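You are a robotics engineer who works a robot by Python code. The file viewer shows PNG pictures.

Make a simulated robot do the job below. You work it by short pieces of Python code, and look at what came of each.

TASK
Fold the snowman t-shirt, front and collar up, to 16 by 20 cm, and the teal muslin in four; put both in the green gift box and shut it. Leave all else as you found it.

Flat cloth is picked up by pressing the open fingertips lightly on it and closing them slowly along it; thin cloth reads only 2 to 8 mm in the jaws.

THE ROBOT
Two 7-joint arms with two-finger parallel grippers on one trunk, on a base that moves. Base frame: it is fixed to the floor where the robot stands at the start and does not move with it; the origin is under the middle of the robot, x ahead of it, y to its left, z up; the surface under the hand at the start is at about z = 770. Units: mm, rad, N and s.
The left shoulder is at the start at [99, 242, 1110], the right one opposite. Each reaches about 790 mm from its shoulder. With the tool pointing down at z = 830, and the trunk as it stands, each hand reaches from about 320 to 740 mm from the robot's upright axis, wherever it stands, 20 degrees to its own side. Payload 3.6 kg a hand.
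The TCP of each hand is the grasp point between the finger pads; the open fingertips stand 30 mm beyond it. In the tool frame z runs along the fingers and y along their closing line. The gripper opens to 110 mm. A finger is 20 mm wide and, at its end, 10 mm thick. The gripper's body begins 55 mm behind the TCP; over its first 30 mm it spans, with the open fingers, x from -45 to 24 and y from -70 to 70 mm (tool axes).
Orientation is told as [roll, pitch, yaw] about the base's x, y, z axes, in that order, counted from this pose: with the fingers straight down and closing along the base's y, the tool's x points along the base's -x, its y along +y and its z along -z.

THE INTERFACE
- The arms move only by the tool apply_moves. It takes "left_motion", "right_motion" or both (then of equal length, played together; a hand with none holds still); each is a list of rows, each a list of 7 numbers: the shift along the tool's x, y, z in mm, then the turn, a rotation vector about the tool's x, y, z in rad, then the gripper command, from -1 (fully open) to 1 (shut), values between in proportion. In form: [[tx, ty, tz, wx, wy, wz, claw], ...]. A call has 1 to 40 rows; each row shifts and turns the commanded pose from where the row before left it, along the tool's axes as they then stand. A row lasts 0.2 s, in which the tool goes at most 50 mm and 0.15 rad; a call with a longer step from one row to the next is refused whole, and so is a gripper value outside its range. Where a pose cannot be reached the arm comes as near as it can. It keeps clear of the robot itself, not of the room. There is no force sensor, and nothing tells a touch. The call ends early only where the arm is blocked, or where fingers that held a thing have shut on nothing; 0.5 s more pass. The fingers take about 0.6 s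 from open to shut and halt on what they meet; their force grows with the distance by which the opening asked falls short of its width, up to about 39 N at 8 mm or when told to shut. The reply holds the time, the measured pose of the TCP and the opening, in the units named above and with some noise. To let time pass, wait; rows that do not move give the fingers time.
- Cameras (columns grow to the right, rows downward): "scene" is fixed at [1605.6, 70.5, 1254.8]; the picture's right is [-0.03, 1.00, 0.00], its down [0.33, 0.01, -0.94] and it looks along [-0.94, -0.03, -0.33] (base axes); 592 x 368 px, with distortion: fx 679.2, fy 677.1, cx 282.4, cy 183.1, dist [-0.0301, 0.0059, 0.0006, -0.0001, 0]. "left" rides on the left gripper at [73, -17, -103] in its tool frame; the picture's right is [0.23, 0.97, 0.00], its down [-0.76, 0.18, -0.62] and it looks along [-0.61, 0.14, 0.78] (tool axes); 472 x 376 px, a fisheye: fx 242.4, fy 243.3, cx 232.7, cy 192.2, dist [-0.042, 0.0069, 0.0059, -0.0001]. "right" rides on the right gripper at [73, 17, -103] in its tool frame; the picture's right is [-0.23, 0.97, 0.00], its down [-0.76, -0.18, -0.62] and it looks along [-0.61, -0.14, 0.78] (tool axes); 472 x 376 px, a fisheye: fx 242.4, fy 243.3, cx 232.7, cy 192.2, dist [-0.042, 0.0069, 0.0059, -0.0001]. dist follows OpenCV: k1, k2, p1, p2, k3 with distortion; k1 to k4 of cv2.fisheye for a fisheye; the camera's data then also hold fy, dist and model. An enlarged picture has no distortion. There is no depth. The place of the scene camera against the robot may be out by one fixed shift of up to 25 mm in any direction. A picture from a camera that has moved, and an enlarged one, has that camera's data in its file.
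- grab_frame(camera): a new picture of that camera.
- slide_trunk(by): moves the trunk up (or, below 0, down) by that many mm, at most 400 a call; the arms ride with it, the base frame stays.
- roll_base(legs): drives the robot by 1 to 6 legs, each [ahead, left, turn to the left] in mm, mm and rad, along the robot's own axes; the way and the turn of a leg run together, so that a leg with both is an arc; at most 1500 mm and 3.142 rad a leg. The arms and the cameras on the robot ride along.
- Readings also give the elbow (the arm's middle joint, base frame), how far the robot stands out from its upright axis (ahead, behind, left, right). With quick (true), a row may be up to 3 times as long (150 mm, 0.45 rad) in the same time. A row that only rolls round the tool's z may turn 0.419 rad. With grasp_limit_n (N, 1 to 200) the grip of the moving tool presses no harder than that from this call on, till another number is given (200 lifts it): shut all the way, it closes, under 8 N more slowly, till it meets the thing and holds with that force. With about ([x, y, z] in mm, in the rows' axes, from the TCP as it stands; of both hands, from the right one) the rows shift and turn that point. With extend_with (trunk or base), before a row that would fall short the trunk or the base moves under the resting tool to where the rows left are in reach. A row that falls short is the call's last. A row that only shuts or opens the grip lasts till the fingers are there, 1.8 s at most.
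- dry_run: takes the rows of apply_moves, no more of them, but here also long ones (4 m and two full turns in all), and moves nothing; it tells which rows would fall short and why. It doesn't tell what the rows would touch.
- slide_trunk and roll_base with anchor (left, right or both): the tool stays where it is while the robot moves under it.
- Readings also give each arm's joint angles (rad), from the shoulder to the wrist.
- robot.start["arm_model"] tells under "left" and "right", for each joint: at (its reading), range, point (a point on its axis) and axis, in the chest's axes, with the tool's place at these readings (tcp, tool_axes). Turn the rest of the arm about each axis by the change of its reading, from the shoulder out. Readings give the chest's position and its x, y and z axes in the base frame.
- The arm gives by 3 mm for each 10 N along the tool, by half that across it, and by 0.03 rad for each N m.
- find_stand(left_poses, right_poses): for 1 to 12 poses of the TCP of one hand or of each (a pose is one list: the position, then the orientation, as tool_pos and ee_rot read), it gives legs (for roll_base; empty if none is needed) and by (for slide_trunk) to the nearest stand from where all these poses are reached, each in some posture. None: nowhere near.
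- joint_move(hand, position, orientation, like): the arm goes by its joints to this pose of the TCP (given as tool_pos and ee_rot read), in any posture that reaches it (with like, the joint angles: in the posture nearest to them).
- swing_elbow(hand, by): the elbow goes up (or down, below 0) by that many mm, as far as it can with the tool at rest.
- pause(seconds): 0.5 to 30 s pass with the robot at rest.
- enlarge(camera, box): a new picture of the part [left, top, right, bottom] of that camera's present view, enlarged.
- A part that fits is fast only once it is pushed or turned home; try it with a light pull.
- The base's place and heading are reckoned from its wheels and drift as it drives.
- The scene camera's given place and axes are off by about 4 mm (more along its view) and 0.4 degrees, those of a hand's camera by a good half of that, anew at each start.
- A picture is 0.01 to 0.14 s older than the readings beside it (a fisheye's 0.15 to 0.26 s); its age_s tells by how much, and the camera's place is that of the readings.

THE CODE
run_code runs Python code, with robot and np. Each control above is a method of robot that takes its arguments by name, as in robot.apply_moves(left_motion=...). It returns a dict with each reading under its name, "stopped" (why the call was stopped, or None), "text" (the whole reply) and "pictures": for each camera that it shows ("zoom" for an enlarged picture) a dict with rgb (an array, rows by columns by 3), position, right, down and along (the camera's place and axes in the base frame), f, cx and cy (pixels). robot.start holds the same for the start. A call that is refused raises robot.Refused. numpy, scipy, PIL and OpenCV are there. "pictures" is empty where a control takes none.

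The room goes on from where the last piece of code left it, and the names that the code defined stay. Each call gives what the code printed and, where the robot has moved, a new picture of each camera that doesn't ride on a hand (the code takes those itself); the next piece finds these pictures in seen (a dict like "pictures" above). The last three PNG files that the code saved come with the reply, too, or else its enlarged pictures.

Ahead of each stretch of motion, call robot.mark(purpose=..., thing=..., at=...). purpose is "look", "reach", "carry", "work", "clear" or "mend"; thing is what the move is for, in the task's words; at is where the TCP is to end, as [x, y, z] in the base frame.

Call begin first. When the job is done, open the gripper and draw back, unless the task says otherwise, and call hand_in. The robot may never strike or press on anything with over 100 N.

Request:
begin()

```text
The code runs in /workdir/runs/start0.
time_s: 0.0
left_tool_pos: [414.6, 394.7, 1008.5]
left_ee_rot: [0.002, -0.007, 0.007]
left_opening: 109.9
left_joint angles: [2.693, 1.403, -2.206, 2.138, 2.519, -2.105, 1.431]
left_elbow: [159.1, 546.1, 1157.9]
right_tool_pos: [416.3, -2.4, 1013.4]
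right_ee_rot: [-0.005, -0.001, -0.007]
right_opening: 109.9
right_joint angles: [2.011, 0.286, -1.47, 1.944, -2.004, 2.012, -2.124]
right_elbow: [399.0, -302.1, 1179.0]
trunk travel left (down, up): [-227.0, 536.0]
robot x, y, heading: [-0.4, 0.5, 0.002]
stands out: [490.0, 320.0, 620.0, 340.0]
chest position: [97.9, 11.1, 1115.4]
chest axes: [[0.9716, -0.0017, -0.2365], [-0.0006, 1.0, -0.0097], [0.2365, 0.0096, 0.9716]]
at 0 s; pictures: scene
```

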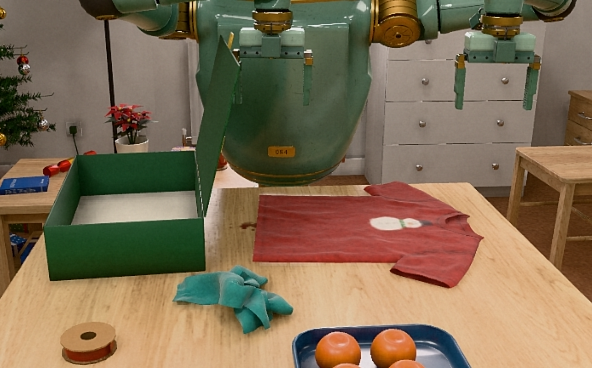

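```python
import numpy as np, cv2
from PIL import Image
print(robot.start.keys())
for k,v in robot.start.items():
    if k not in('pictures','text'): print(k, v)
def save(p,name,s=1):
    im=Image.fromarray(p['rgb'])
    if s!=1: im=im.resize((int(im.width*s),int(im.height*s)),Image.LANCZOS)
    im.save(name)
L=robot.grab_frame(camera='left'); R=robot.grab_frame(camera='right')
print(L['text'])
pl=L['pictures']['left']; pr=R['pictures']['right']
print({k:v for k,v in pl.items() if k!='rgb'})
ps=robot.start['pictures']['scene']
print({k:v for k,v in ps.items() if k!='rgb'})
save(pl,'l.png',2); save(pr,'r.png',2); save(ps,'s.png',2)
```

```text
dict_keys(['stopped', 'text', 'time_s', 'left_tool_pos', 'left_ee_rot', 'left_opening', 'left_joint angles', 'left_elbow', 'right_tool_pos', 'right_ee_rot', 'right_opening', 'right_joint angles', 'right_elbow', 'trunk travel left (down, up)', 'robot x, y, heading', 'stands out', 'chest position', 'chest axes', 'pictures', 'arm_model'])
stopped None
time_s 0.0
left_tool_pos [414.6, 394.7, 1008.5]
left_ee_rot [0.002, -0.007, 0.007]
left_opening 109.9
left_joint angles [2.693, 1.403, -2.206, 2.138, 2.519, -2.105, 1.431]
left_elbow [159.1, 546.1, 1157.9]
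right_tool_pos [416.3, -2.4, 1013.4]
right_ee_rot [-0.005, -0.001, -0.007]
right_opening 109.9
right_joint angles [2.011, 0.286, -1.47, 1.944, -2.004, 2.012, -2.124]
right_elbow [399.0, -302.1, 1179.0]
trunk travel left (down, up) [-227.0, 536.0]
robot x, y, heading [-0.4, 0.5, 0.002]
stands out [490.0, 320.0, 620.0, 340.0]
chest position [97.9, 11.1, 1115.4]
chest axes [[0.9716, -0.0017, -0.2365], [-0.0006, 1.0, -0.0097], [0.2365, 0.0096, 0.9716]]
arm_model {'left': {'at': [2.69374, 1.40307, -2.20697, 2.13838, 2.51781, -2.10539, 1.43065], 'range': [[-1.15192, 2.96706], [-0.40143, 2.56563], [-2.56563, 2.56563], [0.03491, 2.51327], [-2.86234, 2.86234], [-2.86234, 2.86234], [-3.00197, 3.00197]], 'point': [[2.3, 162.9, -3.7], [2.2, 230.9, -3.1], [8.5, 323.1, 12.0], [48.7, 534.1, 60.9], [128.4, 496.8, 100.8], [265.2, 370.5, 161.6], [279.5, 371.7, 108.5]], 'axis': [[0.0023, -1.0, -0.0095], [-0.9083, -0.006, 0.4183], [-0.0676, -0.9846, -0.161], [0.4854, 0.1085, -0.8675], [-0.6987, 0.6447, -0.3103], [-0.9565, -0.1365, 0.258], [-0.2595, -0.0211, 0.9655]], 'slides': [False, False, False, False, False, False, False], 'tcp': [314.5, 374.5, -21.9], 'tool_axes': [[-0.9657, -0.0059, -0.2597], [-0.0112, 0.9998, 0.0189], [0.2595, 0.0211, -0.9655]]}, 'right': {'at': [2.01132, 0.28571, -1.47027, 1.94412, -2.00346, 2.01167, -2.12441], 'range': [[-1.15192, 2.96706], [-0.40143, 2.56563], [-2.56563, 2.56563], [0.03491, 2.51327], [-2.86234, 2.86234], [-2.86234, 2.86234], [-3.00197, 3.00197]], 'point': [[3.1, -184.5, -7.0], [3.3, -252.5, -7.6], [84.0, -279.1, 31.7], [278.1, -313.3, 130.1], [292.4, -219.5, 148.8], [268.2, -25.5, 159.4], [282.2, -24.7, 106.2]], 'axis': [[0.0023, -1.0, -0.0095], [0.441, 0.0095, -0.8974], [0.8617, -0.2839, 0.4205], [-0.464, -0.1057, 0.8795], [-0.1232, 0.9909, 0.0541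], [-0.5828, 0.4685, -0.664], [0.2546, 0.014, -0.9669]], 'slides': [False, False, False, False, False, False, False], 'tcp': [316.6, -22.8, -24.3], 'tool_axes': [[-0.967, 0.0085, -0.2545], [0.0046, 0.9999, 0.0157], [0.2546, 0.014, -0.9669]]}}
taken
{'position': array([ 340.3,  377.6, 1109.6]), 'right': array([-2.339e-01,  9.723e-01,  3.000e-04]), 'down': array([0.7557, 0.1816, 0.6292]), 'along': array([ 0.6117,  0.1474, -0.7772]), 'f': 242.4, 'cx': 232.7, 'cy': 192.2, 'fy': 243.3, 'dist': array([-0.042 ,  0.0069,  0.0059, -0.0001]), 'model': 'fisheye', 'age_s': 0.191}
{'position': array([1605.6,   70.5, 1254.8]), 'right': array([-0.0341,  0.9994,  0.    ]), 'down': array([ 0.3309,  0.0113, -0.9436]), 'along': array([-0.943 , -0.0322, -0.3311]), 'f': 679.2, 'cx': 282.4, 'cy': 183.1, 'fy': 677.1, 'dist': array([-0.0301,  0.0059,  0.0006, -0.0001,  0.    ]), 'model': 'radial', 'age_s': 0.089}
at 0 s; pictures: l.png, r.png, s.png
```

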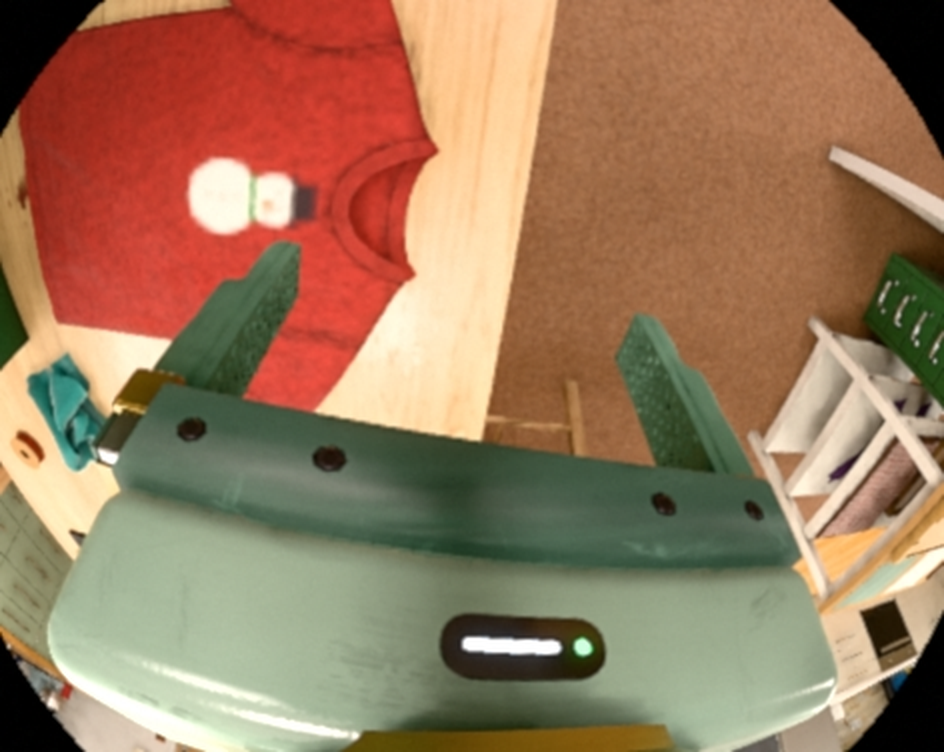

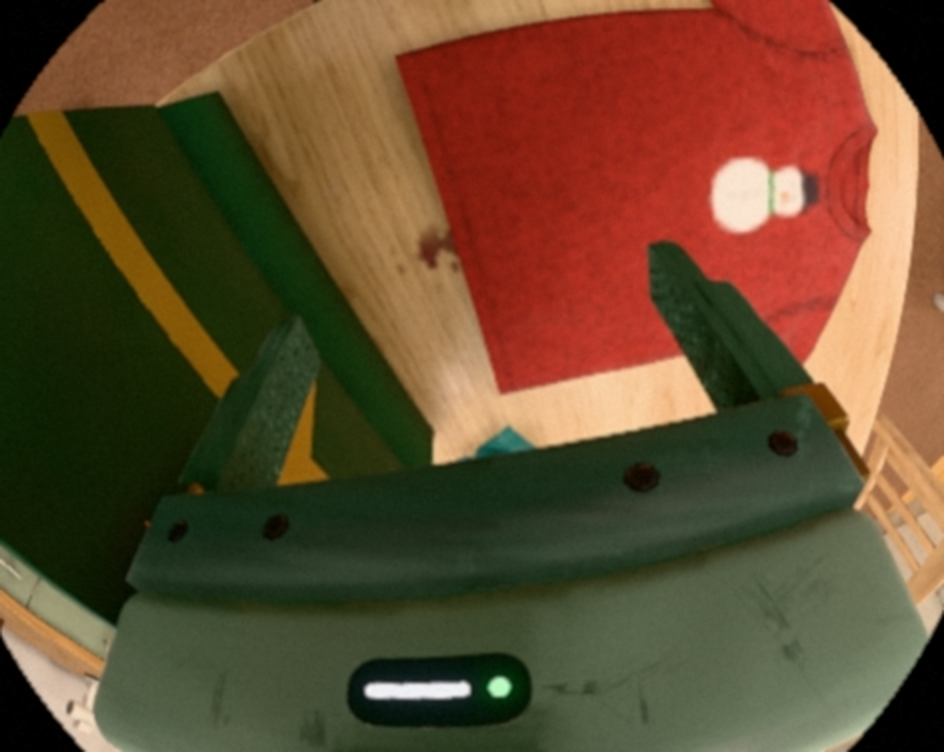

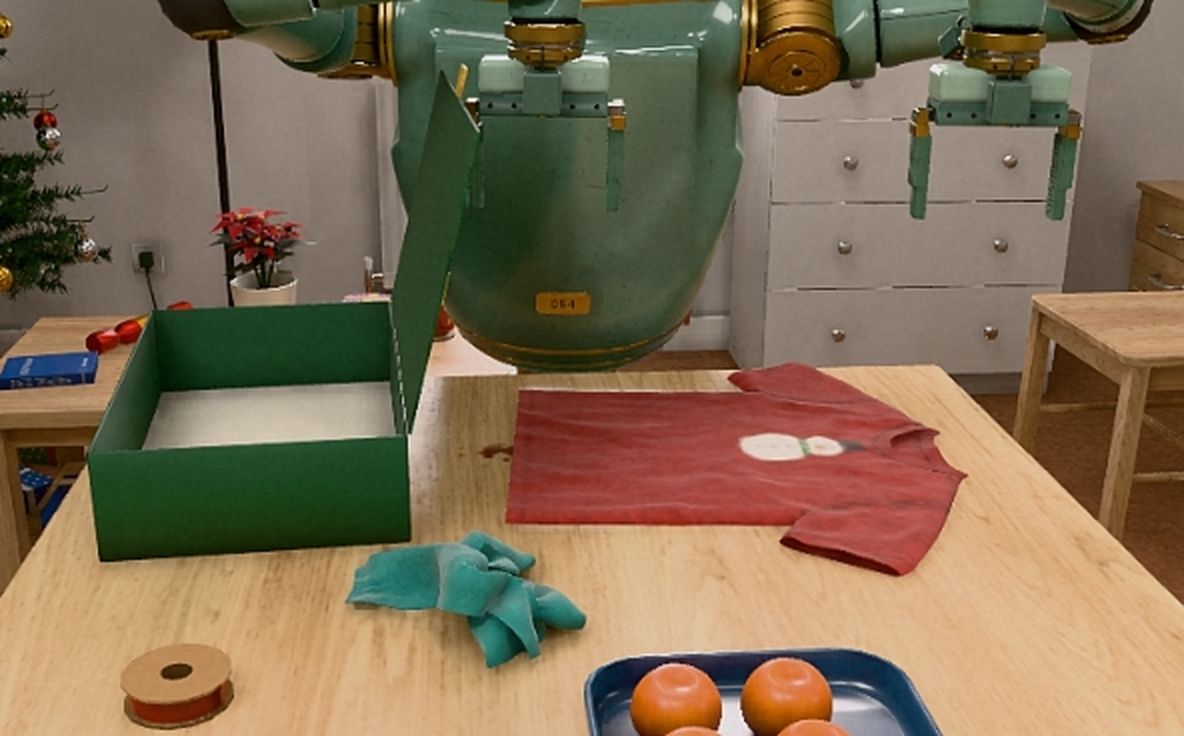

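```python
import numpy as np, cv2
from scipy.spatial.transform import Rotation as Rot
def cam_R(p): return np.array([p['right'],p['down'],p['along']],float)
def project(p,P):
    P=np.asarray(P,float); sh=P.shape[:-1]
    X=(P.reshape(-1,3)-p['position'])@cam_R(p).T
    fx=p['f']; fy=p.get('fy',fx); d=p.get('dist',None); m=p.get('model',None)
    if m=='fisheye':
        r=np.hypot(X[:,0],X[:,1]); th=np.arctan2(r,X[:,2])
        thd=th*(1+d[0]*th**2+d[1]*th**4+d[2]*th**6+d[3]*th**8)
        s=thd/np.maximum(r,1e-9); x=X[:,0]*s; y=X[:,1]*s
        bad=th>1.35
        x[bad]=1e3
    else:
        x=X[:,0]/X[:,2]; y=X[:,1]/X[:,2]
        if d is not None and m is not None:
            r2=x*x+y*y; k=1+d[0]*r2+d[1]*r2**2+d[4]*r2**3
            x,y=x*k+2*d[2]*x*y+d[3]*(r2+2*x*x), y*k+d[2]*(r2+2*y*y)+2*d[3]*x*y
        x[X[:,2]<=0]=1e3
    return np.stack([fx*x+p['cx'],fy*y+p['cy']],-1).reshape(sh+(2,))
def ray(p,u,v):
    fx=p['f']; fy=p.get('fy',fx); d=p.get('dist',None); m=p.get('model',None)
    x=(u-p['cx'])/fx; y=(v-p['cy'])/fy
    if m=='fisheye':
        thd=np.hypot(x,y); th=thd
        for _ in range(20): th=thd/(1+d[0]*th**2+d[1]*th**4+d[2]*th**6+d[3]*th**8)
        s=np.sin(th)/max(thd,1e-9); X=np.array([x*s,y*s,np.cos(th)])
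    else:
        if d is not None and m is not None:
            K=np.eye(3); q=cv2.undistortPoints(np.array([[[x,y]]],float),K,np.array(d,float))[0,0]; x,y=q
        X=np.array([x,y,1.]); X/=np.linalg.norm(X)
    return X@cam_R(p)
def onz(p,u,v,z):
    r=ray(p,u,v); o=np.array(p['position'],float); return o+r*(z-o[2])/r[2]
def tri(*obs):
    A=np.zeros((3,3)); b=np.zeros(3)
    for p,u,v in obs:
        r=ray(p,u,v); M=np.eye(3)-np.outer(r,r); A+=M; b+=M@p['position']
    X=np.linalg.solve(A,b)
    res=[np.linalg.norm(np.cross(X-p['position'],ray(p,u,v))) for p,u,v in obs]
    return X.round(1),np.round(res,1)
def ortho(p,z,xr=(250,1000),yr=(-400,450),s=1.2,grid=50,name=None):
    # view from robot: up=+x, left=+y
    H=int((xr[1]-xr[0])*s); W=int((yr[1]-yr[0])*s)
    xs=xr[1]-np.arange(H)/s; ys=yr[1]-np.arange(W)/s
    Xg,Yg=np.meshgrid(xs,ys,indexing='ij')
    uv=project(p,np.stack([Xg,Yg,np.full_like(Xg,z)],-1)).astype(np.float32)
    im=cv2.remap(np.ascontiguousarray(p['rgb']),uv[...,0],uv[...,1],cv2.INTER_CUBIC)
    if grid:
        ov=im.copy()
        for x in np.arange(np.ceil(xr[0]/grid)*grid,xr[1],grid):
            r=int(round((xr[1]-x)*s)); cv2.line(ov,(0,r),(W,r),(255,255,255),1)
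        for y in np.arange(np.ceil(yr[0]/grid)*grid,yr[1],grid):
            c=int(round((yr[1]-y)*s)); cv2.line(ov,(c,0),(c,H),(255,255,255),1)
        im=cv2.addWeighted(ov,0.3,im,0.7,0)
        for x in np.arange(np.ceil(xr[0]/grid)*grid,xr[1],grid):
            r=int(round((xr[1]-x)*s)); cv2.putText(im,str(int(x)),(2,r-2),cv2.FONT_HERSHEY_SIMPLEX,0.4,(0,0,255),1)
        for y in np.arange(np.ceil(yr[0]/grid)*grid,yr[1],grid):
            c=int(round((yr[1]-y)*s)); cv2.putText(im,str(int(y)),(c+2,12),cv2.FONT_HERSHEY_SIMPLEX,0.4,(0,0,255),1)
    if name: Image.fromarray(im).save(name)
    return im
ortho(ps,770,(250,1100),(-450,480),1.1,name='o1.png')
ortho(pl,770,(250,1100),(-450,480),1.1,name='o2.png')
ortho(pr,770,(250,1100),(-450,480),1.1,name='o3.png')
# triangulate
print(tri((ps,519/2,391/2),(pr,398/2,57/2),(pl,20/2,112/2)))
print(tri((ps,506/2,522/2),(pr,501/2,393/2),(pl,56/2,323/2)))
print(tri((ps,967/2,476/2),(pr,870/2,233/2),(pl,414/2,274/2)))
print(tri((ps,938/2,432/2),(pr,876/2,130/2),(pl,437/2,150/2)))
print(tri((pr,870/2,233/2),(pl,414/2,274/2)),tri((pr,876/2,130/2),(pl,437/2,150/2)),tri((pr,501/2,393/2),(pl,56/2,323/2)), tri((pr,771/2,195/2),(pl,253/2,198/2)))
```

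```text
(array([359.1, -18.1, 788.7]), array([ 2.2, 32.2, 32.7]))
(array([624. , -14.8, 776.2]), array([4.8, 6.2, 1.9]))
(array([515.2, 378.6, 771.5]), array([5.4, 5.8, 5.4]))
(array([412.7, 376. , 771.4]), array([5.7, 4.9, 3.7]))
(array([516.8, 377.4, 766.7]), array([4.6, 4.6])) (array([413.1, 374.1, 767.4]), array([2.9, 2.9])) (array([631.1, -22. , 767.8]), array([0.4, 0.4])) (array([471.4, 241.3, 770.9]), array([3.5, 3.5]))
at 0 s; pictures: o1.png, o2.png, o3.png
```

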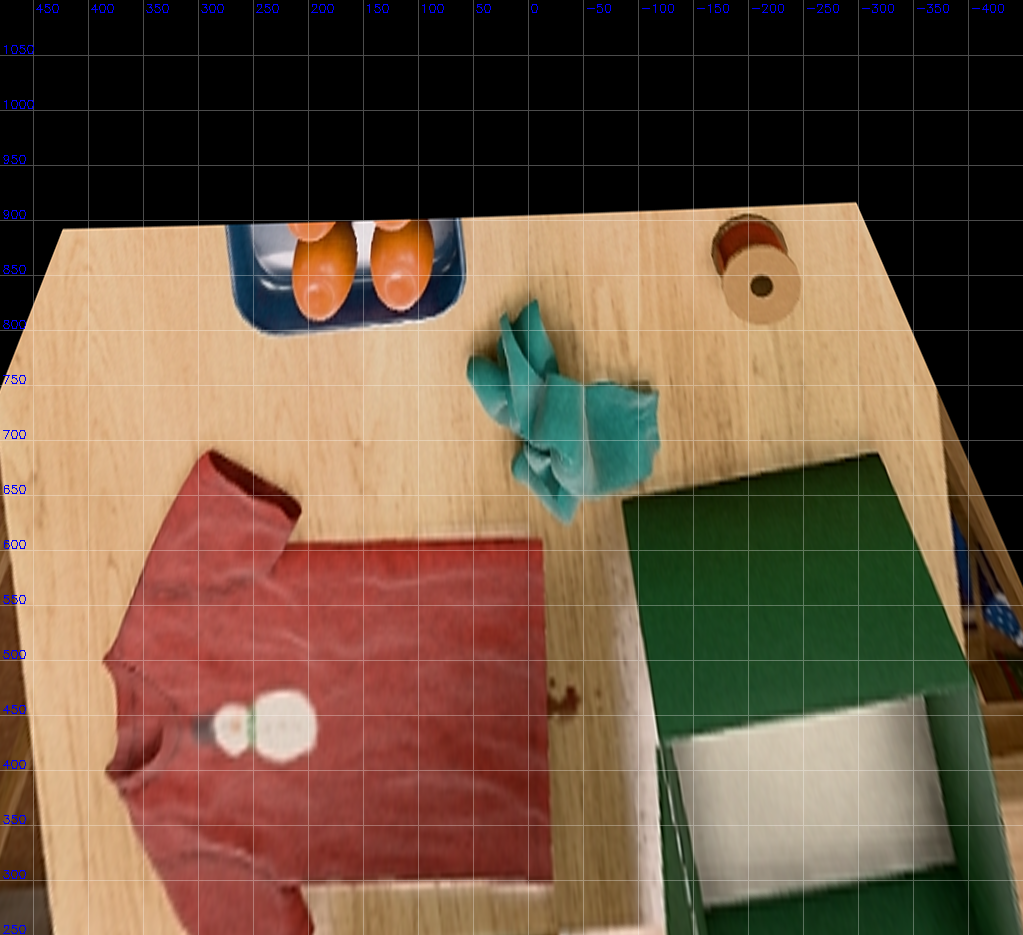

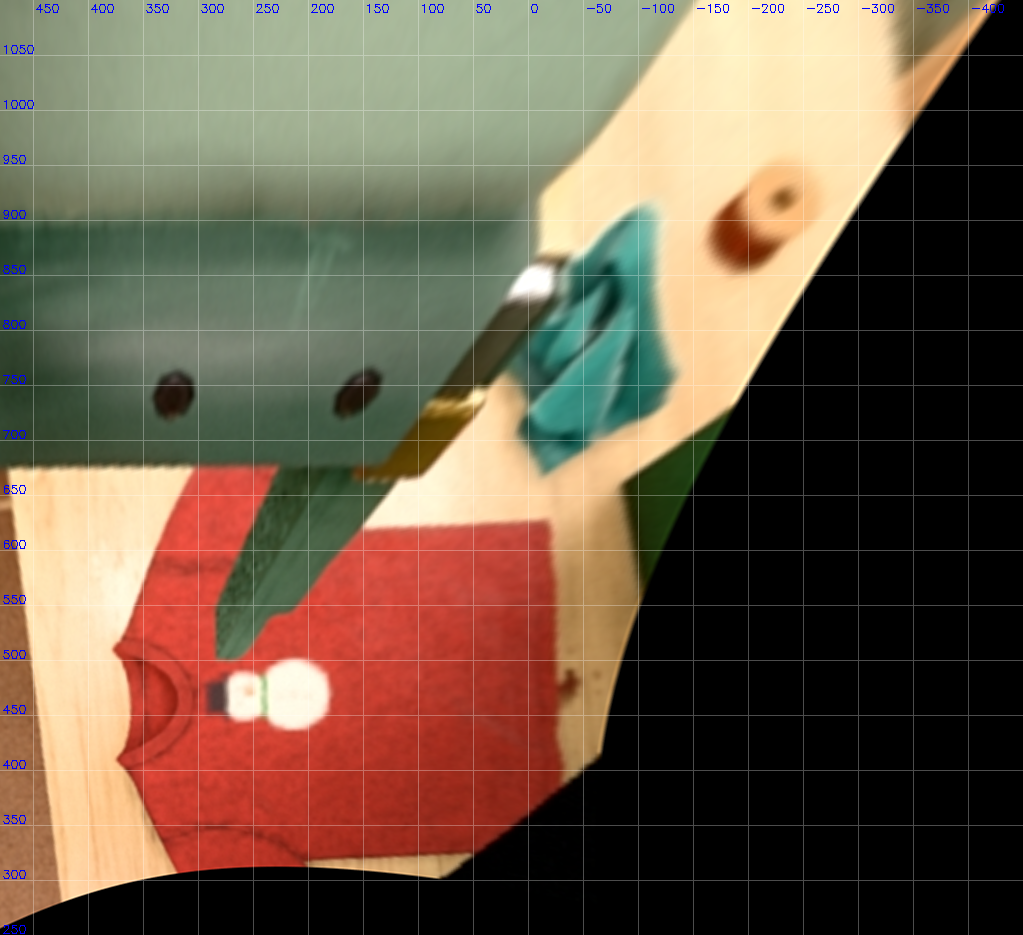

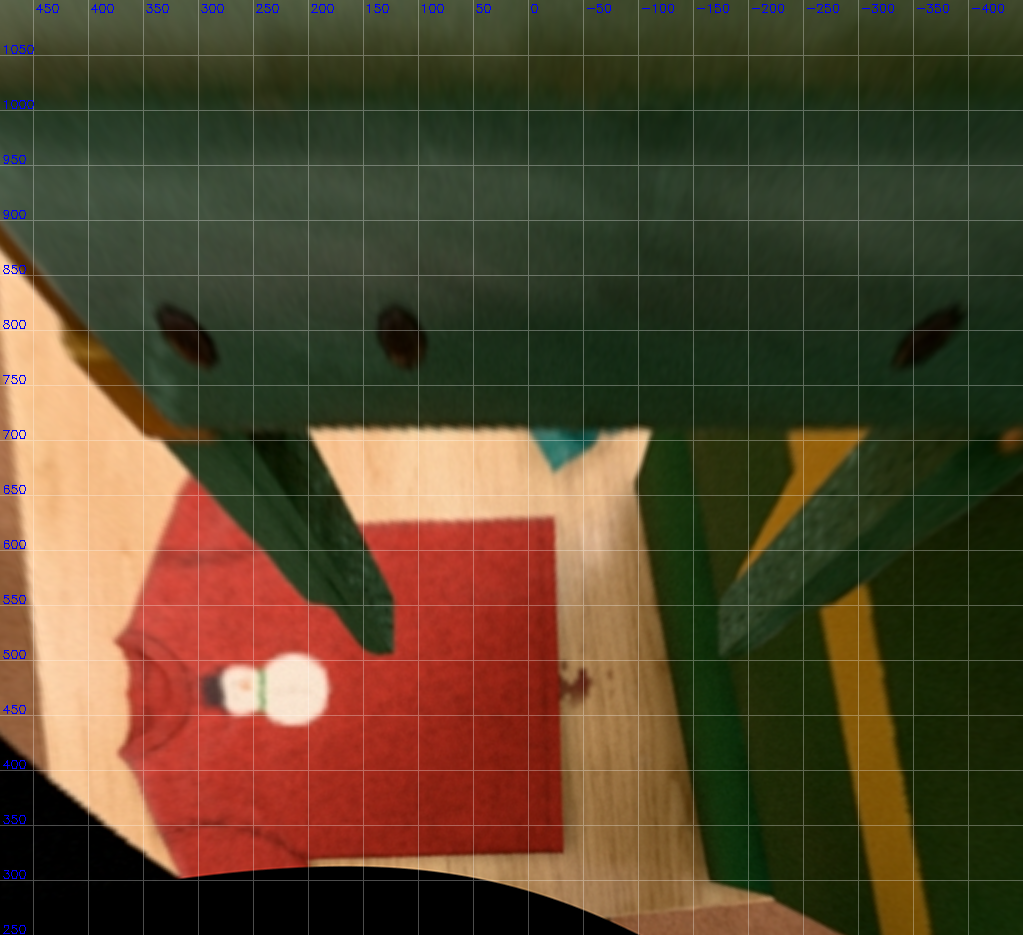

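```python
def zoom(cam,box,name=None,s=1):
    r=robot.enlarge(camera=cam,box=box); p=r['pictures']['zoom']
    if name: save(p,name,s)
    return p
zm=zoom('scene',[165,250,305,345],'z1.png',1.5)
print({k:v for k,v in zm.items() if k!='rgb'}, zm['rgb'].shape)
zb=zoom('scene',[20,20,280,290],'z2.png',1.5)
zs=zoom('scene',[230,160,500,300],'z3.png',2)
```

```text
{'position': array([1605.6,   70.5, 1254.8]), 'right': array([-0.0341,  0.9994,  0.    ]), 'down': array([ 0.3309,  0.0113, -0.9436]), 'along': array([-0.943 , -0.0322, -0.3311]), 'f': 2651.7, 'cx': 481.3, 'cy': -262.2, 'age_s': 0.089} (373, 592, 3)
at 0 s; pictures: z1.png, z2.png, z3.png
```

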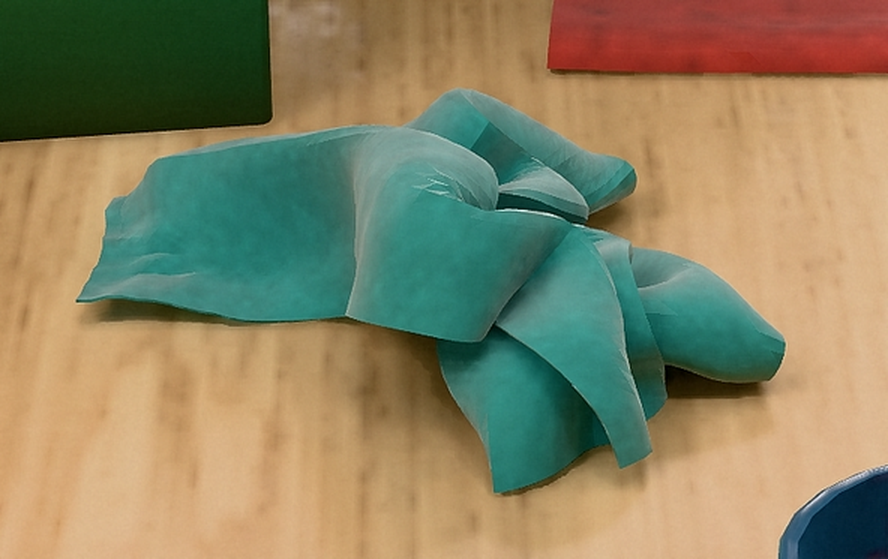

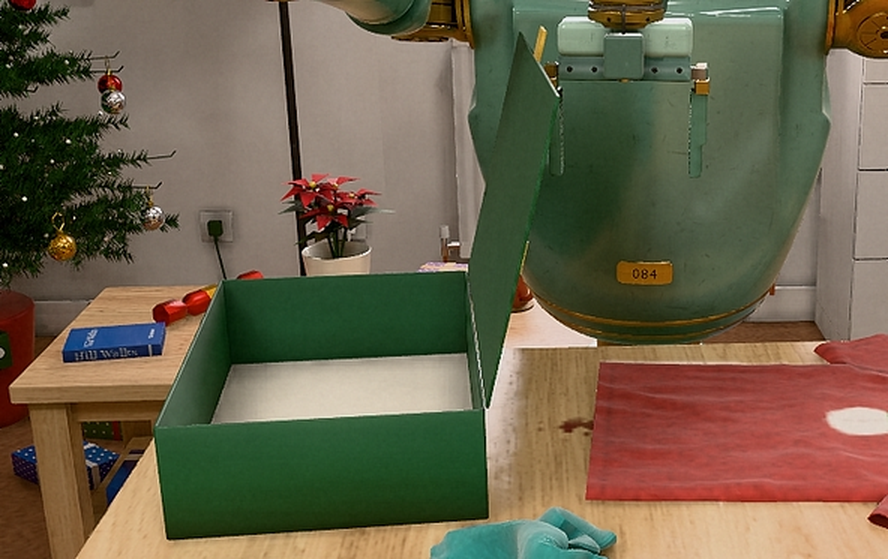

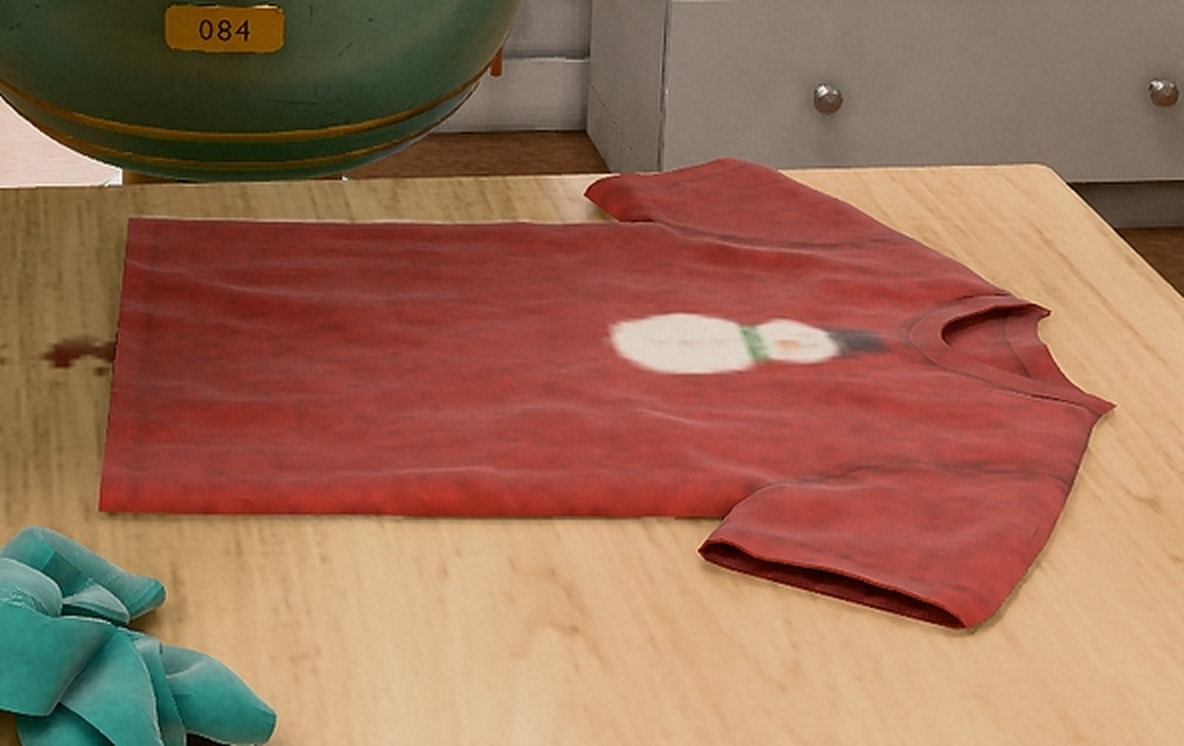

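```python
def show(p,name,s=2,pts=None):
    im=Image.fromarray(p['rgb']).resize((int(p['rgb'].shape[1]*s),int(p['rgb'].shape[0]*s)),Image.LANCZOS)
    im=np.array(im)
    if pts is not None:
        for q in project(p,np.array(pts,float)):
            if abs(q[0])<5000: cv2.circle(im,(int((q[0]+.5)*s),int((q[1]+.5)*s)),4,(255,255,0),1)
    Image.fromarray(im).save(name)
zg=zoom('scene',[200,10,560,130]); show(zg,'z1.png',2,[[416.3,-2.4+60,983.4],[416.3,-2.4-60,983.4],[414.6,394.7+60,978.5],[414.6,394.7-60,978.5]])
zr=zoom('right',[0,20,260,280]); show(zr,'z2.png',2)
zl2=zoom('scene',[180,15,270,125]); show(zl2,'z3.png',2)
d=robot.dry_run(right_motion=[[0,0,200,0,0,0,-1]])
print(d)
```

```text
{'stopped': None, 'text': 'every row is in reach', 'every row is in reach': '', 'pictures': {}}
at 0 s; pictures: scene, z1.png, z2.png, z3.png
```

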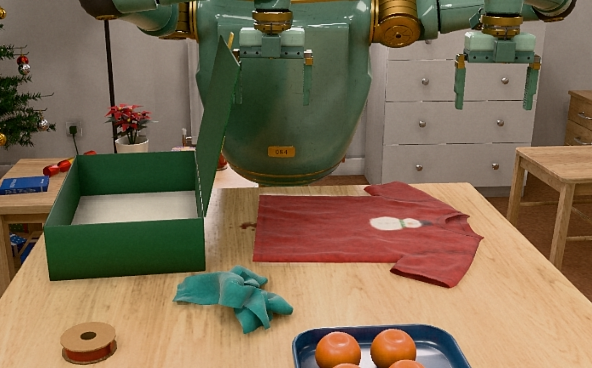

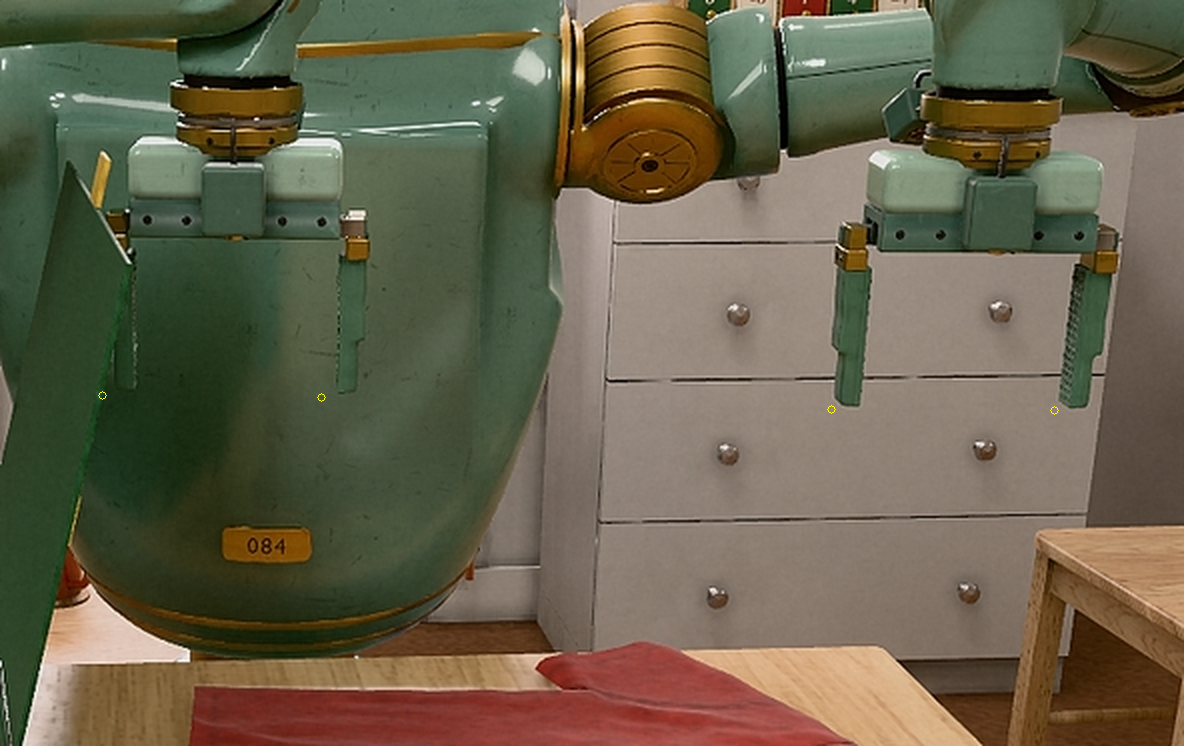

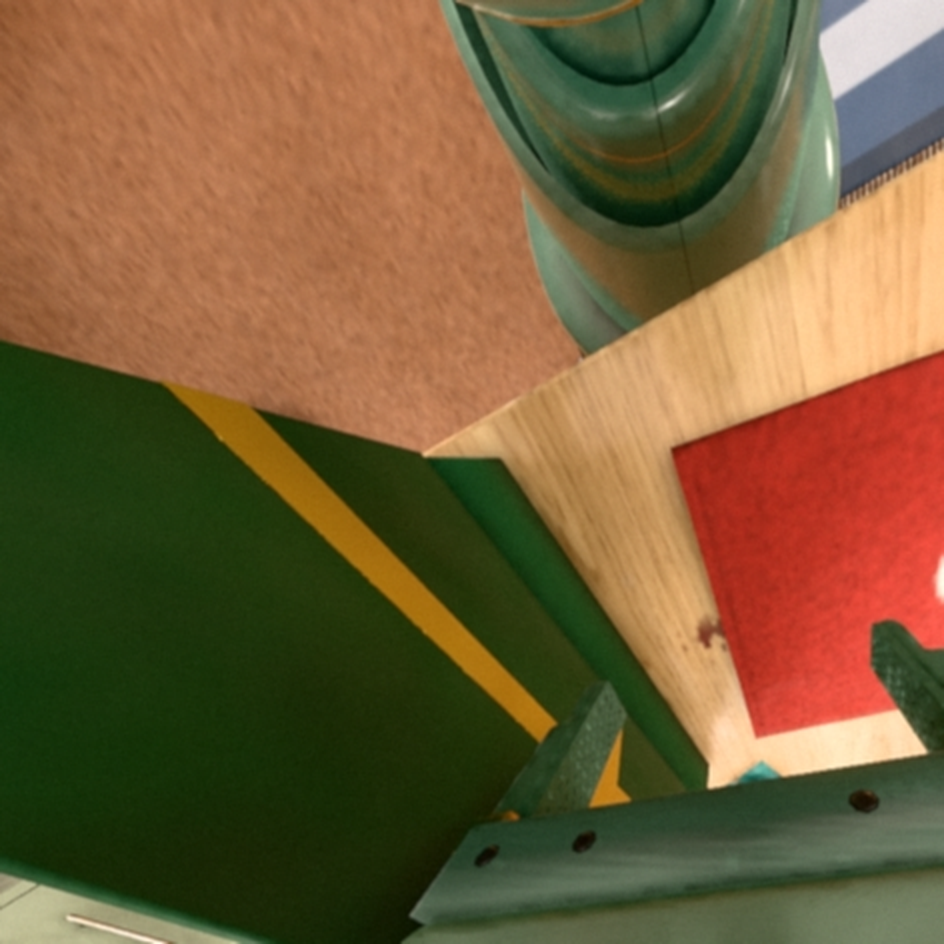

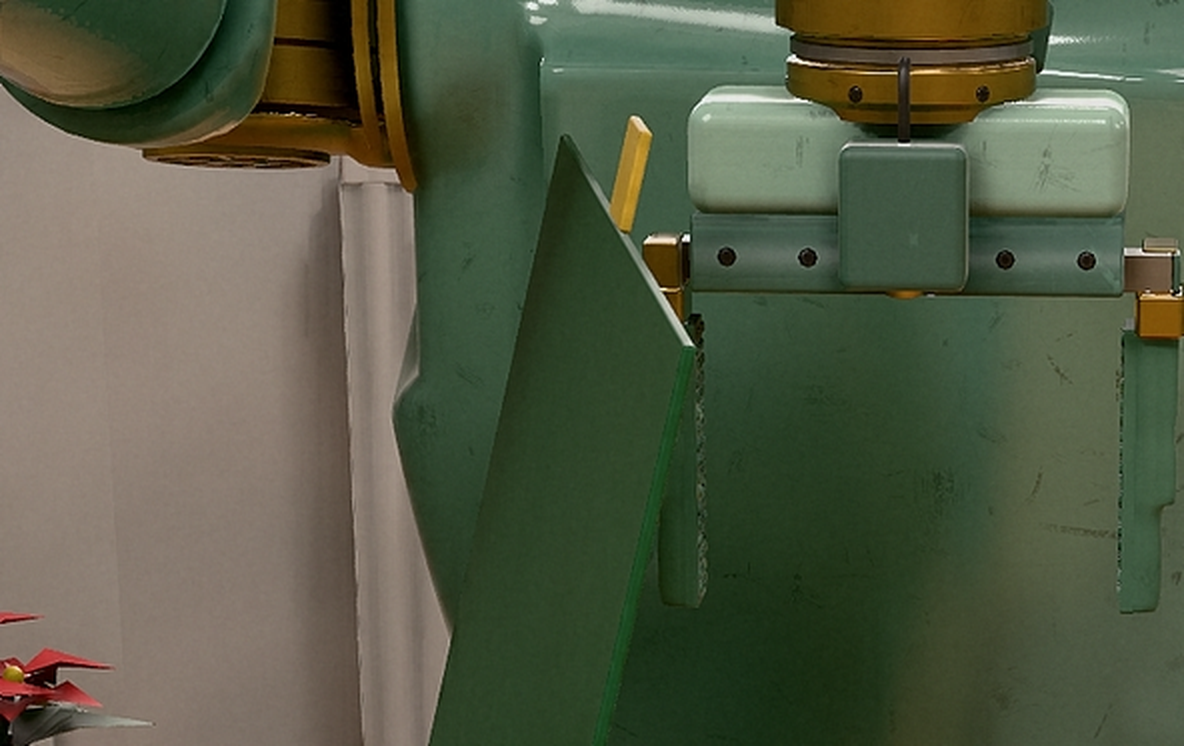

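```python
from scipy.optimize import least_squares
def px(u,v,s): return (u+.5)/s-.5,(v+.5)/s-.5
print('near hem',onz(zr,*px(673,448,2),770), 'far hem',onz(zr,*px(757,737,2),770))
print('box near-left bottom',onz(zr,*px(499,459,2),768),'far-left',onz(zr,*px(708,760,2),768))
print('table edge',onz(zr,*px(430,453,2),768),onz(zr,*px(940,150,2),768))
obs=[(zg,px(126,387,2),[422,-62.4,983.4]),(zg,px(347,391,2),[422,57.6,983.4]),(zg,px(849,405,2),[421,334.7,978.5]),(zg,px(1074,407,2),[421,454.7,978.5]),
 (zs,px(129,219,2),[324,-31,770]),(zs,px(100,511,2),[629,-21,770]),(zs,px(1115,406,2),[515,377,771]),(zs,px(1049,312,2),[413,374,771]),(zs,px(752,343,2),[471,241,773])]
def corr(p,x):
    q=dict(p); Rm=Rot.from_rotvec(x[3:]).as_matrix()
    q['position']=np.array(p['position'])+x[:3]
    for k in('right','down','along'): q[k]=Rm@np.array(p[k])
    return q
def res(x):
    r=[]
    for p,uv,P in obs:
        q=corr(p,x); d=np.linalg.norm(np.array(P)-q['position'])
        r+=list((project(q,np.array(P,float))-uv)/p['f']*d/2.)
    return np.r_[r,x[:3]/15,x[3:]/0.007]
s=least_squares(res,np.zeros(6)); XC=s.x; print(XC.round(4)); print((res(XC)[:-6]*2).round(1).reshape(-1,2))
C=lambda p: corr(p,XC)
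b=C(zb)
for n,uv in dict(farR=(166,539),farL=(489,517)).items(): print(n,onz(b,*px(*uv,1.5),768).round())
for z in (855,860,865,870):
    print(z,[onz(b,*px(*uv,1.5),z).round()[:2] for uv in [(156,429),(485,409),(467,272),(222,280)]])
```

```text
near hem [325.99931237 -29.24309797 770.        ] far hem [629.341001   -20.81599277 770.        ]
box near-left bottom [ 299.65373727 -166.97799288  768.        ] far-left [656.33781486 -95.80495125 768.        ]
table edge [ 283.55150791 -217.84211128  768.        ] [240.78426269 156.52085692 768.        ]
[ 1.29271e+01 -9.23500e+00  1.53600e-01  5.90000e-03 -1.90000e-03
  3.50000e-03]
[[-0.7 -0.2]
 [-2.3 -0.7]
 [ 1.   0.1]
 [-0.4  0.8]
 [ 0.5  0.7]
 [ 0.  -0.4]
 [-0.8 -0.9]
 [-0.  -2. ]
 [ 2.6  2.7]]
farR [ 706. -327.  768.]
farL [659. -93. 768.]
855 [array([ 702., -326.]), array([652., -95.]), array([ 299., -165.]), array([ 339., -397.])]
860 [array([ 714., -321.]), array([664., -93.]), array([ 315., -162.]), array([ 355., -391.])]
865 [array([ 725., -316.]), array([677., -91.]), array([ 332., -159.]), array([ 371., -386.])]
870 [array([ 737., -312.]), array([689., -89.]), array([ 348., -156.]), array([ 387., -380.])]
at 0 s; pictures: none, as the robot has not moved
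```

```python
BU=np.array([358,72.,0]); BU/=np.linalg.norm(BU); BV=np.array([-BU[1],BU[0],0])
FL=np.array([657,-94,857.]); NL=np.array([299,-166,857.])
z3=C(zl2)
def onplane(p,u,v,P0,n):
    r=ray(p,u,v); o=p['position']; return o+r*np.dot(P0-o,n)/np.dot(r,n)
a=onplane(z3,*px(688,347,2),FL,BU); b_=onplane(z3,*px(565,136,2),NL,BU)
print(a,b_,np.linalg.norm(a-FL),np.linalg.norm(b_-NL),np.degrees(np.arctan2((a-FL)@BV,(a-FL)[2])),np.degrees(np.arctan2((b_-NL)@BV,(b_-NL)[2])))
M=(FL+NL)/2
for uv in[(640,120),(622,230)]:
    t=onplane(z3,*px(*uv,2),M,BU); print(t,(t-M)@BV,(t-M)[2])
AM=robot.start['arm_model']
def fk(side,q,chest_p,chest_ax):
    m=AM[side]; Rm=np.eye(3); t=np.zeros(3); pts=[]
    for i in range(7):
        p=np.array(m['point'][i]); ax=np.array(m['axis'][i]); ax=ax/np.linalg.norm(ax)
        pts.append(Rm@p+t)
        Ri=Rot.from_rotvec(ax*(q[i]-m['at'][i])).as_matrix()
        t=Rm@(p-Ri@p)+t; Rm=Rm@Ri
    pts.append(Rm@np.array(m['tcp'])+t)
    Cm=np.array(chest_ax).T
    return np.array(pts)@Cm.T+np.array(chest_p), Cm@Rm@np.array(m['tool_axes']).T
st=robot.start
for sd in('left','right'):
    P,Rm=fk(sd,st[sd+'_joint angles'],st['chest position'],st['chest axes']); print(P.round(),Rm.round(2))
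show(zoom('left',[60,0,330,250]),'z1.png',2)
show(zoom('left',[250,30,472,330]),'z2.png',2)
show(zoom('right',[200,0,472,250]),'z3.png',2)
```

```text
[ 645.48613967  -36.75052781 1088.93704342] [ 287.21103974 -107.38266984 1088.03587621] 239.1753815854829 238.6473278190264 14.131889595192845 14.509558053908885
[ 465.13231736  -66.01902244 1114.45821641] 65.26210804574781 257.45821640748386
[ 466.12382934  -70.94904032 1087.43242931] 60.233373378118664 230.43242930906058
[[  99.  174. 1110.]
 [  99.  242. 1110.]
 [ 109.  334. 1122.]
 [ 159.  546. 1158.]
 [ 246.  509. 1178.]
 [ 394.  383. 1206.]
 [ 395.  383. 1151.]
 [ 398.  385. 1016.]] [[-1.   -0.01  0.02]
 [-0.01  1.    0.01]
 [-0.02  0.01 -1.  ]]
[[  99. -173. 1110.]
 [  99. -241. 1110.]
 [ 187. -268. 1129.]
 [ 399. -302. 1179.]
 [ 417. -208. 1193.]
 [ 396.  -13. 1207.]
 [ 397.  -13. 1152.]
 [ 400.  -13. 1017.]] [[-1.    0.01  0.02]
 [ 0.01  1.    0.  ]
 [-0.02  0.   -1.  ]]
at 0 s; pictures: z1.png, z2.png, z3.png
```

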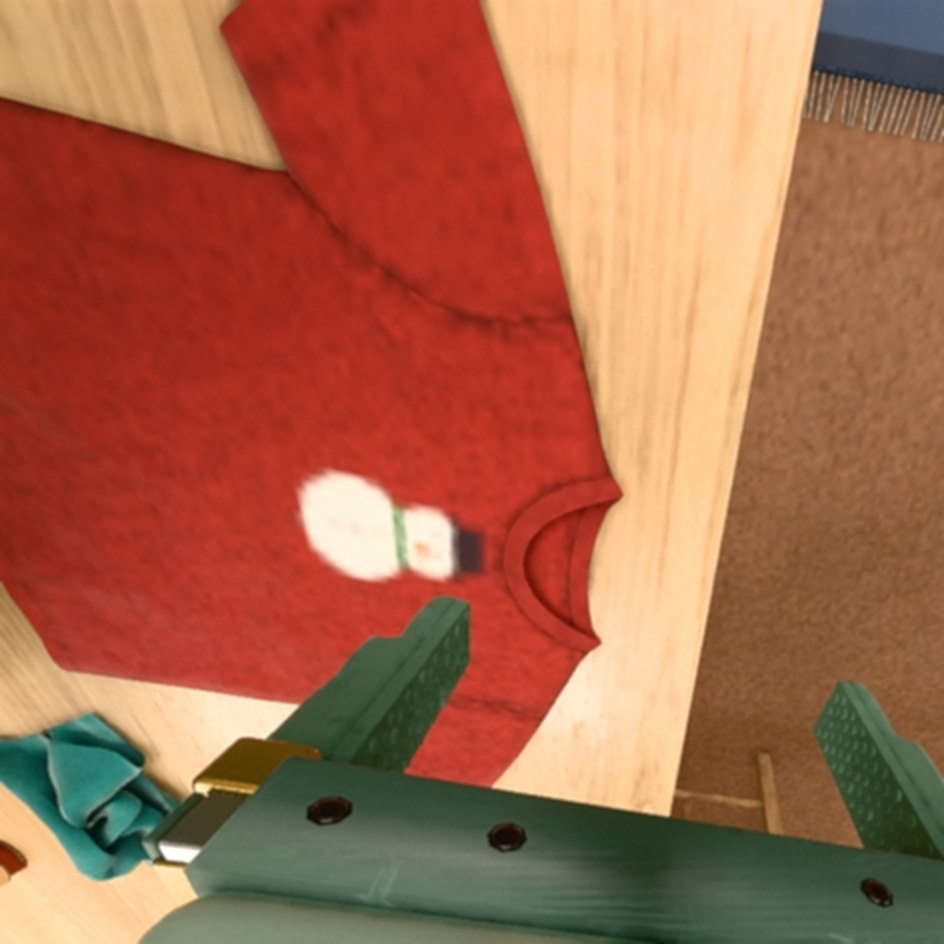

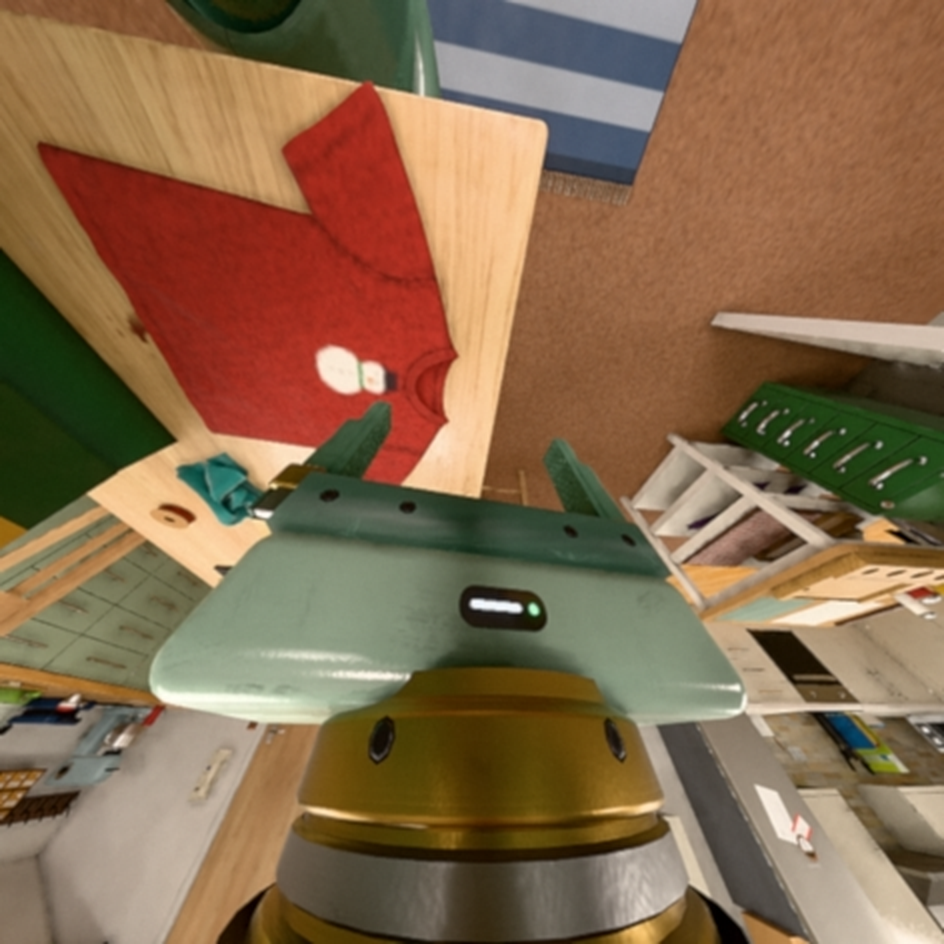

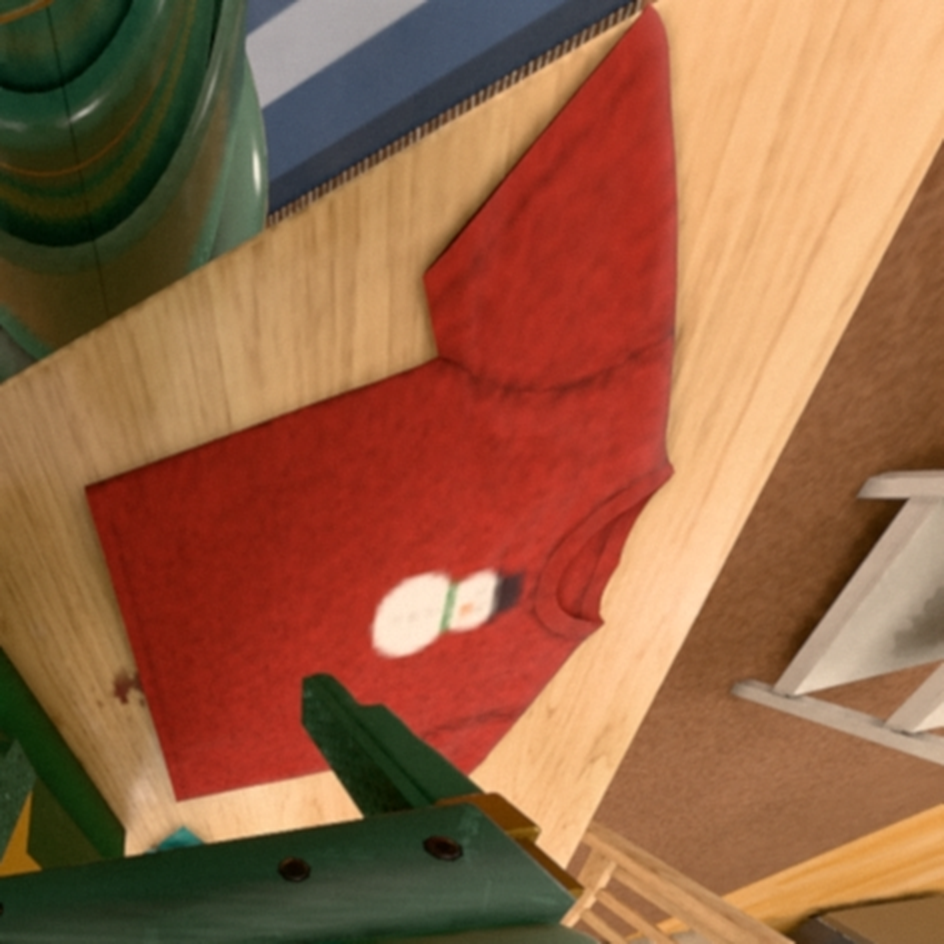

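```python
zw=zoom('left',[250,30,472,330]); zw2=zoom('right',[200,0,472,250]); zw3=zoom('left',[60,0,330,250])
ortho(zw,770,(150,750),(-150,550),1.4,name='o1.png')
for n,uv in dict(sl_tip=(652,4),sl_low=(425,275),armpit=(440,357),hem=(86,487),hemfar=(178,800),c1=(673,469),c2=(604,622),sh=(676,330)).items(): print(n,onz(zw2,*px(*uv,2),772).round())
for n,uv in dict(sl_tip=(370,83),sl_low=(283,148),armpit=(313,214),hem=(39,143),c1=(458,357),c2=(448,422),corner=(547,121),edge=(483,490),e2=(0,12)).items(): print(n,onz(zw,*px(*uv,2),770).round())
for n,uv in dict(tip=(968,628),low=(700,550),pit=(725,517)).items(): print(n,onz(C(zs),*px(*uv,2),772).round())
for z in (150,250,350): print(z,onz(zw,*px(438,92,2),z).round(),onz(zw,*px(430,2,2),z).round(),onz(zw2,*px(268,200,2),z).round())
w=zoom('left',[100,0,472,200]); show(w,'z1.png',2)
w=zoom('scene',[440,60,592,300]); show(w,'z2.png',2)
```

```text
sl_tip [230. 267. 772.]
sl_low [284. 186. 772.]
armpit [319. 201. 772.]
hem [326. -30. 772.]
hemfar [627. -21. 772.]
c1 [413. 370. 772.]
c2 [516. 374. 772.]
sh [341. 334. 772.]
sl_tip [230. 265. 770.]
sl_low [280. 187. 770.]
armpit [317. 205. 770.]
hem [329. -25. 770.]
c1 [411. 375. 770.]
c2 [512. 377. 770.]
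corner [212. 414. 770.]
edge [650. 476. 770.]
e2 [265.   1. 770.]
tip [709. 281. 772.]
low [655. 197. 772.]
pit [628. 209. 772.]
150 [  2. 214. 150.] [-93. 185. 150.] [ 54. 258. 150.]
250 [ 37. 231. 250.] [-48. 205. 250.] [ 83. 233. 250.]
350 [ 72. 248. 350.] [ -3. 225. 350.] [113. 207. 350.]
at 0 s; pictures: o1.png, z1.png, z2.png
```

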